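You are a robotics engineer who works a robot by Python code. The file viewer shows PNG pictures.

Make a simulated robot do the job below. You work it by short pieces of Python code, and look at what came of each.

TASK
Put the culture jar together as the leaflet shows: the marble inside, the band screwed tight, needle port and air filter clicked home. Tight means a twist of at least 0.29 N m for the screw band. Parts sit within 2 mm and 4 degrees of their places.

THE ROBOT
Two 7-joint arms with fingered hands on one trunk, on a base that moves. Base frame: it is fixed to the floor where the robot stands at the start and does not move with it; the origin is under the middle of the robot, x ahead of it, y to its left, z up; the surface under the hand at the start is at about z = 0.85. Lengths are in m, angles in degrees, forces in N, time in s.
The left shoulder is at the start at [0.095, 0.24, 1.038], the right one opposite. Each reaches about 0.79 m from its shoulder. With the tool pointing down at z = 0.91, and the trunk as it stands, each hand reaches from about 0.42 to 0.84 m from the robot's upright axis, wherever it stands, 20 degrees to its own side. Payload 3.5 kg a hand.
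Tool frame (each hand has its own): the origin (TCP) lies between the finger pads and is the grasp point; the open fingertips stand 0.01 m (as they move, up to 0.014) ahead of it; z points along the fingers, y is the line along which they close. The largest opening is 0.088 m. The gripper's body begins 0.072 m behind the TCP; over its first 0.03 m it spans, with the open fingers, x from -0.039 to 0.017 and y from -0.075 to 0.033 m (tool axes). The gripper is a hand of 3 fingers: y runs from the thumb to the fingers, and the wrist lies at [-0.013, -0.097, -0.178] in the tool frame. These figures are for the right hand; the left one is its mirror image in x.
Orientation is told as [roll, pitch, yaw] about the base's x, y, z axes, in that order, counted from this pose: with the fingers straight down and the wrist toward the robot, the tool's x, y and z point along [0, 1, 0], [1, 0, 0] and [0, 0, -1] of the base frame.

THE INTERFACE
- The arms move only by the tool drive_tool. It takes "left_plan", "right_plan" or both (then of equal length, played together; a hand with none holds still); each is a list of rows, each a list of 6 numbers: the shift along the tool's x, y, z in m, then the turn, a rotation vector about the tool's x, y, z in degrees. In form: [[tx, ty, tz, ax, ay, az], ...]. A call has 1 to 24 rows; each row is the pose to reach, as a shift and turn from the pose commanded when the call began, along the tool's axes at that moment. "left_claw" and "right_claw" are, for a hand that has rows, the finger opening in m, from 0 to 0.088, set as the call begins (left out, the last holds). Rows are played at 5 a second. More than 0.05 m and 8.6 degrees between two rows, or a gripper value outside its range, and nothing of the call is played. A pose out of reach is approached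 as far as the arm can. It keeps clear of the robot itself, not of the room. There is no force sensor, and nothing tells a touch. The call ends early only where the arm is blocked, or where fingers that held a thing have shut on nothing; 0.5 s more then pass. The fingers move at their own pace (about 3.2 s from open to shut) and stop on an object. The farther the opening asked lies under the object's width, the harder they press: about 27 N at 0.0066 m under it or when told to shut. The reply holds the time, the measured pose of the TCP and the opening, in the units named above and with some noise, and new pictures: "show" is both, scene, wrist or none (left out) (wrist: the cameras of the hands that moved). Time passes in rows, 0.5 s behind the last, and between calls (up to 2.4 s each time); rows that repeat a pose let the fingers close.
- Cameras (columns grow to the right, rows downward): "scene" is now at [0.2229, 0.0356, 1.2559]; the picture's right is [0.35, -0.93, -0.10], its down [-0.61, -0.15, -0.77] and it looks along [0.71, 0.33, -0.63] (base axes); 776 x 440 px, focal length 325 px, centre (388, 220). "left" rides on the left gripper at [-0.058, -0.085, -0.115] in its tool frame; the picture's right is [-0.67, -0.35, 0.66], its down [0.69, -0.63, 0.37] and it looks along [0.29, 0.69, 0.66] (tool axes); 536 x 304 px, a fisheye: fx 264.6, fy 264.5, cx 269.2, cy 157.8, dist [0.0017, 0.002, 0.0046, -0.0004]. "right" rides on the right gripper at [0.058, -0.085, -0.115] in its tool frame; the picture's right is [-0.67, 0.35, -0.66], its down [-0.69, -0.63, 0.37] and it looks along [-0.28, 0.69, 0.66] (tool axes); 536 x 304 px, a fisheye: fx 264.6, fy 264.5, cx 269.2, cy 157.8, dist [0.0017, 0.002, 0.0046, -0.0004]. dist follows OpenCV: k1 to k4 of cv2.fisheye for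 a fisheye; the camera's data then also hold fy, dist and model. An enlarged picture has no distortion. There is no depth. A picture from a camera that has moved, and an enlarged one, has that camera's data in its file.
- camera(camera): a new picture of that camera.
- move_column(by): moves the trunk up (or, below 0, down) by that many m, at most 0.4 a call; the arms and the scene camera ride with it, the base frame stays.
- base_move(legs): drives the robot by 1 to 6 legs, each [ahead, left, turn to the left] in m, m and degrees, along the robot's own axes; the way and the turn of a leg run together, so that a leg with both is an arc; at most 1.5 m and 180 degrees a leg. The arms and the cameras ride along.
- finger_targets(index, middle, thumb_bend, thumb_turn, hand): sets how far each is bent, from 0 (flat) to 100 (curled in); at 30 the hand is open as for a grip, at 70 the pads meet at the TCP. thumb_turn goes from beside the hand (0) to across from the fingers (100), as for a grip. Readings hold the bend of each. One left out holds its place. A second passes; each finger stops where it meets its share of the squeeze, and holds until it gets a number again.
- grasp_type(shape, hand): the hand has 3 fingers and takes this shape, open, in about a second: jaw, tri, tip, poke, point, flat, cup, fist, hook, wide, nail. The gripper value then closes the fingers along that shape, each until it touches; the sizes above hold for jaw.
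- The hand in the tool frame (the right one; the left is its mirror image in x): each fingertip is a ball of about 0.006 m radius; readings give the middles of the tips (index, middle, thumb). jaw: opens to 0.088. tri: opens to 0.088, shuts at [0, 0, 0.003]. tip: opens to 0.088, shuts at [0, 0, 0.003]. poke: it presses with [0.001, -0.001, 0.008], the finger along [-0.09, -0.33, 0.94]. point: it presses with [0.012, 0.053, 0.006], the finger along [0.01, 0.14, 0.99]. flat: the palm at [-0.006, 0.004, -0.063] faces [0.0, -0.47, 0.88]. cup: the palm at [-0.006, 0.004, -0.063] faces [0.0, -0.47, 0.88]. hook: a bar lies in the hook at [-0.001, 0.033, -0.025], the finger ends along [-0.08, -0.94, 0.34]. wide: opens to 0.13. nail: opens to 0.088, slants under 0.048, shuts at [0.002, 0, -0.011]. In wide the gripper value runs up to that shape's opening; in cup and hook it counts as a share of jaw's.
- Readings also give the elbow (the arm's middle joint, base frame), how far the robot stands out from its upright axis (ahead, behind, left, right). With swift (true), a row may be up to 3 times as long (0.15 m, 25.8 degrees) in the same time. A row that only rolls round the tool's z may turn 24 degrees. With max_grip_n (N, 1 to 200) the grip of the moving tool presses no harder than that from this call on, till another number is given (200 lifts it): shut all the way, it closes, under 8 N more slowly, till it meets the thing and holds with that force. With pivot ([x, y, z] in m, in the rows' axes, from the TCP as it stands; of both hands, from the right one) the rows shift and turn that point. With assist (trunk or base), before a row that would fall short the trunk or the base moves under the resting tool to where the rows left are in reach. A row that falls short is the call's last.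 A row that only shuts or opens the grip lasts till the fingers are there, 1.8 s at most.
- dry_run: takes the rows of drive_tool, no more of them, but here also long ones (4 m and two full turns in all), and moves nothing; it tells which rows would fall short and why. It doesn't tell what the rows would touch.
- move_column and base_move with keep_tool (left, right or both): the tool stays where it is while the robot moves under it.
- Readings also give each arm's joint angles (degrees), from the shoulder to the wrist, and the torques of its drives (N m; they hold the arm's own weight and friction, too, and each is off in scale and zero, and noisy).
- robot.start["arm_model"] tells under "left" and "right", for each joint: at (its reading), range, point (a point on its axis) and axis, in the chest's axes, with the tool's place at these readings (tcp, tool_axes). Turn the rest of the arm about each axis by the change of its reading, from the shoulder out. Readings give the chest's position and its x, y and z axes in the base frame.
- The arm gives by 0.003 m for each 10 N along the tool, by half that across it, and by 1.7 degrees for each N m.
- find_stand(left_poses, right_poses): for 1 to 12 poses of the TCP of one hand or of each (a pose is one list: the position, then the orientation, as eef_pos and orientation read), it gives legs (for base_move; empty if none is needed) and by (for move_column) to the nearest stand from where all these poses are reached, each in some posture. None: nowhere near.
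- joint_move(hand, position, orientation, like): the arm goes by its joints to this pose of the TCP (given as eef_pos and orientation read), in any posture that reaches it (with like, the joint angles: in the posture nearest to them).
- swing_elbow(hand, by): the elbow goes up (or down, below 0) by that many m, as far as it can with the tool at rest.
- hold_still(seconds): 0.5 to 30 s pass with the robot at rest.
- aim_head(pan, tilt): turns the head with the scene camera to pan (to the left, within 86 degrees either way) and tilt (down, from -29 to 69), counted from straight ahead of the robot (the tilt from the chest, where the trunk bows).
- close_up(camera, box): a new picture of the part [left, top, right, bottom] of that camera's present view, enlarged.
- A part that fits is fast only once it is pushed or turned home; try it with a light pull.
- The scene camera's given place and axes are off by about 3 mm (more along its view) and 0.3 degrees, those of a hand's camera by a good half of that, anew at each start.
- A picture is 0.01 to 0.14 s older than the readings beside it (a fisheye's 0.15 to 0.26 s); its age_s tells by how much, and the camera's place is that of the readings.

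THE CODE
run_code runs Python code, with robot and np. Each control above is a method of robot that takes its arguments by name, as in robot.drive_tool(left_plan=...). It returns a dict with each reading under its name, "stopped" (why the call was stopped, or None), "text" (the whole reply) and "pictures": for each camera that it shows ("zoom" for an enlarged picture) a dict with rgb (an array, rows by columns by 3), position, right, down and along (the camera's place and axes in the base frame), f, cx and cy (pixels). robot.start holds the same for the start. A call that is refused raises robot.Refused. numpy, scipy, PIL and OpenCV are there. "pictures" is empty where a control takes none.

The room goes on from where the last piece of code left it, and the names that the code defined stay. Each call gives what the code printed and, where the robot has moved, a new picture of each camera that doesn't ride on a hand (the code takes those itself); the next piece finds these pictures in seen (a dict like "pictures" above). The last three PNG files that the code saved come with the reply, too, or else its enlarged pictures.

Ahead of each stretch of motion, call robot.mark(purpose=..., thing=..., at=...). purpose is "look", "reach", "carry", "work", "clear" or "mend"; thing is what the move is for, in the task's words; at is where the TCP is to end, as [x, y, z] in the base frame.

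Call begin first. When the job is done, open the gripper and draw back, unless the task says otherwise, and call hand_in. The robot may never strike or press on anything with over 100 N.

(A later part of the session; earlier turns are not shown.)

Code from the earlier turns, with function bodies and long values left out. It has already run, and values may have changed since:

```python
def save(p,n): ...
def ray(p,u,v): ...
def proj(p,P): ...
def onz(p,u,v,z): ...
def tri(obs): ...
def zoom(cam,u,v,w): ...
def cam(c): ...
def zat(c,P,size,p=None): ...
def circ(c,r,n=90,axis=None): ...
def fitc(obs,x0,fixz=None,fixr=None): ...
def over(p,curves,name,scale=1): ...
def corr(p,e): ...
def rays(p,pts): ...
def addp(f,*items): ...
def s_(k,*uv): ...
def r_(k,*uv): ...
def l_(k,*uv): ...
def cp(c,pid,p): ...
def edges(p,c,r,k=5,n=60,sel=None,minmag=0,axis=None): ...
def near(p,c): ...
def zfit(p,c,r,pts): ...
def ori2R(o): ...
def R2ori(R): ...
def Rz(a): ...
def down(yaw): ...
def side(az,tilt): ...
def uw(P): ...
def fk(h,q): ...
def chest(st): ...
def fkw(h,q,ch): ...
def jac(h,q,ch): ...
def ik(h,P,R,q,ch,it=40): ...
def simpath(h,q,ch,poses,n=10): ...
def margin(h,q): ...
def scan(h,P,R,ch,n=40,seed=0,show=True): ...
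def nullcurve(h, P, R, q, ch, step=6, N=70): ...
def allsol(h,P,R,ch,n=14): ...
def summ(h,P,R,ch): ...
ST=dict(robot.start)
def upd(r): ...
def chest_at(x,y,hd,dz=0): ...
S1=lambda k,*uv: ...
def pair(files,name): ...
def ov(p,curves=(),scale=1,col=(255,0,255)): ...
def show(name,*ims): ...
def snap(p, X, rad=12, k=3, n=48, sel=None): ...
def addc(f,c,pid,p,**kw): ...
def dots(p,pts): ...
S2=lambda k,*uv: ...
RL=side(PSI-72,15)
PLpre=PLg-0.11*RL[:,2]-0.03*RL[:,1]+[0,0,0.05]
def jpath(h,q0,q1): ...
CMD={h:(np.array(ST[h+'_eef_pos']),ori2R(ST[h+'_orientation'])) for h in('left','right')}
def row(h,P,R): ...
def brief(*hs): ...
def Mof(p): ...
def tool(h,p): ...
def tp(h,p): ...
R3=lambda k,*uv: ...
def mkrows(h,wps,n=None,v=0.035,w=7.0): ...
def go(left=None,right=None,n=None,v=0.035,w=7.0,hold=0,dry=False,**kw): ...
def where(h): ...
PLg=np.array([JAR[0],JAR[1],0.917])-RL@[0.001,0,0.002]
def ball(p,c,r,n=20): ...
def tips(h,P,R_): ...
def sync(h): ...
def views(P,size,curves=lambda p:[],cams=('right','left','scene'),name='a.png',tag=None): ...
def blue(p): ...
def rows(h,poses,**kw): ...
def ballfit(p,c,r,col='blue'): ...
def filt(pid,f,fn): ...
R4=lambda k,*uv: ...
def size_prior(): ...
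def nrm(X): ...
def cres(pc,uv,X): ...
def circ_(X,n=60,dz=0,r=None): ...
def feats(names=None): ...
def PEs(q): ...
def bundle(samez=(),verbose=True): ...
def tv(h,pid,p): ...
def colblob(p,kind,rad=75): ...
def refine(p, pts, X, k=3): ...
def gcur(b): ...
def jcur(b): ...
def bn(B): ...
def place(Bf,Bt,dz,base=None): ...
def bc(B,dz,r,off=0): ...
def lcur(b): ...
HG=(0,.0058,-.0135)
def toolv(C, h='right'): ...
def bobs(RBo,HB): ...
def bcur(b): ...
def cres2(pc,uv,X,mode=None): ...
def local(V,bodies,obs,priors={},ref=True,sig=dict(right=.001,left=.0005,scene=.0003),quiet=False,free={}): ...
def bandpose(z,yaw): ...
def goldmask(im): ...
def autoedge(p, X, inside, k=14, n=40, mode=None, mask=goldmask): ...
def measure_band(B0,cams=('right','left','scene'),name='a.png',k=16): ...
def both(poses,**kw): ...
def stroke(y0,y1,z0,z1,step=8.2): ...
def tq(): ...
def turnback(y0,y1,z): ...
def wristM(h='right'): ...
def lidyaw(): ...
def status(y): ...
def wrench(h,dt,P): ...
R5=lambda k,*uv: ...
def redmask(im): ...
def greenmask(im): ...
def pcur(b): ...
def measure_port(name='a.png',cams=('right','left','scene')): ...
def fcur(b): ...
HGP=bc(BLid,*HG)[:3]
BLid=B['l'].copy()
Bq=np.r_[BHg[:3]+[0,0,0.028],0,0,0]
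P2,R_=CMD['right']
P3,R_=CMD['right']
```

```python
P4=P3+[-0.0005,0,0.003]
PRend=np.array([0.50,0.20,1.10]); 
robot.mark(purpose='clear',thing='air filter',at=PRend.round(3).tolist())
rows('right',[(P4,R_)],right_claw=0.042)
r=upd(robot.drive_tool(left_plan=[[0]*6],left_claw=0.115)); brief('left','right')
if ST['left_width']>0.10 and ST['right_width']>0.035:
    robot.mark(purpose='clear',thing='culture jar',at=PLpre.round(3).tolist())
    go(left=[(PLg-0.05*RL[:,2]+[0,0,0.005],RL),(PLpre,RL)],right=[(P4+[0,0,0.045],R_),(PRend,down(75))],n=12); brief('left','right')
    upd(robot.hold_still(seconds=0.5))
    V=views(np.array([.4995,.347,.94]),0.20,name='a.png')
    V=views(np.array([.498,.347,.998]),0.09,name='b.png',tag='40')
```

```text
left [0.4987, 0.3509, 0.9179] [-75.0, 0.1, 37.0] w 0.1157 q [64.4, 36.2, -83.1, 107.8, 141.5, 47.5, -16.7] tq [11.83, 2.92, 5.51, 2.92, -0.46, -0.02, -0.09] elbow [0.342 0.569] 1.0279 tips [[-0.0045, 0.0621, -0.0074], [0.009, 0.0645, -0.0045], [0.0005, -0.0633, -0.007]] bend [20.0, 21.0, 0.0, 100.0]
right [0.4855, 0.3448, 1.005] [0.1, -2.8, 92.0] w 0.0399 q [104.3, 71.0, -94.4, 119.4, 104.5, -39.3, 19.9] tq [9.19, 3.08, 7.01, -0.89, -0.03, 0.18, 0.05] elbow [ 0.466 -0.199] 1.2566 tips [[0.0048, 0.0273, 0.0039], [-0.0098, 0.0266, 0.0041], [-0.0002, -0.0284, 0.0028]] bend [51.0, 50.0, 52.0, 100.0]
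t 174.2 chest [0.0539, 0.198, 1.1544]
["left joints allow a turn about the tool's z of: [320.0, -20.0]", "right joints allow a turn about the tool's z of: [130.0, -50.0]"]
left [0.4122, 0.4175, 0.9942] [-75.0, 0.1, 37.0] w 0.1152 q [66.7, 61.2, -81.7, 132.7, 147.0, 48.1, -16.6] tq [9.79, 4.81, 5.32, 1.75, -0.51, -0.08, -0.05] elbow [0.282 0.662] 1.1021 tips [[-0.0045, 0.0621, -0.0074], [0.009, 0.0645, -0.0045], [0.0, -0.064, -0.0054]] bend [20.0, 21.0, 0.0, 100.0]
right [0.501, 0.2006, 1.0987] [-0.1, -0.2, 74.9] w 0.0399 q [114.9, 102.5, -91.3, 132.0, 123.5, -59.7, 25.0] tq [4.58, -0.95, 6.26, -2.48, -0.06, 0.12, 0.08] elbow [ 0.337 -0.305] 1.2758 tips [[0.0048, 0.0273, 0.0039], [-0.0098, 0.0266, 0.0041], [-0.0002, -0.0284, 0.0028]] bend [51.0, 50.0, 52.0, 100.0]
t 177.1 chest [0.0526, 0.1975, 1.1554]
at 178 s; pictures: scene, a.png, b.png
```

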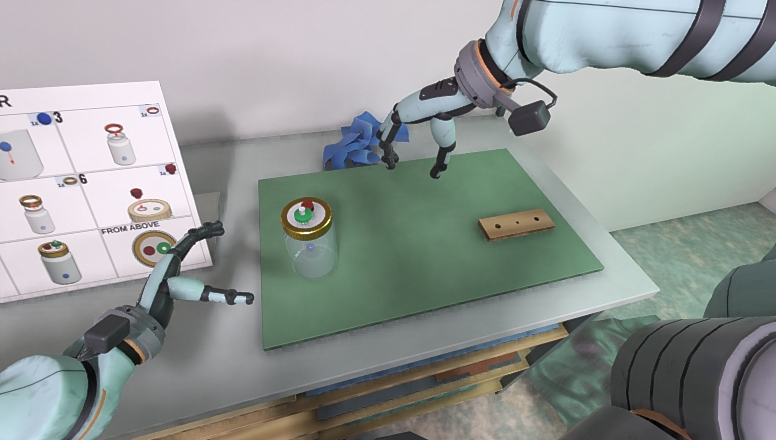

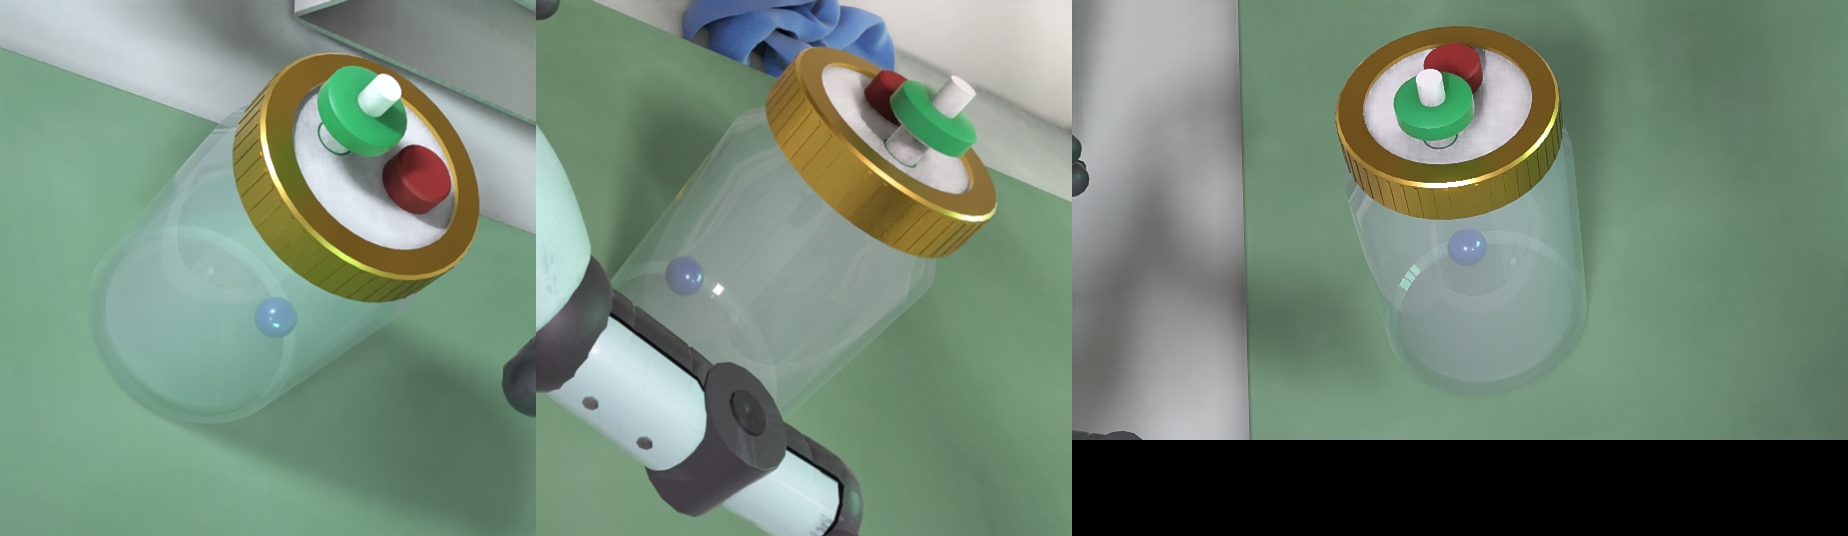

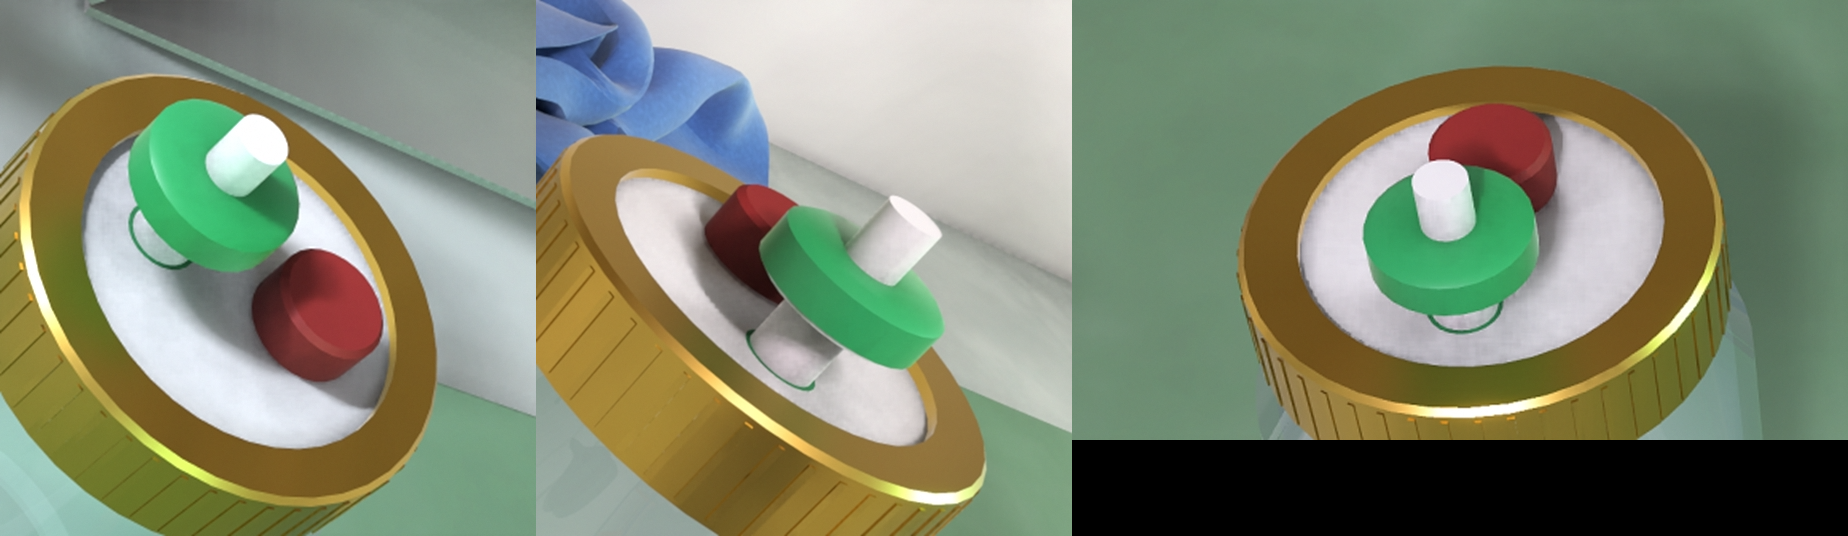

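Request:
hand_in()

```text
Handed in.
```

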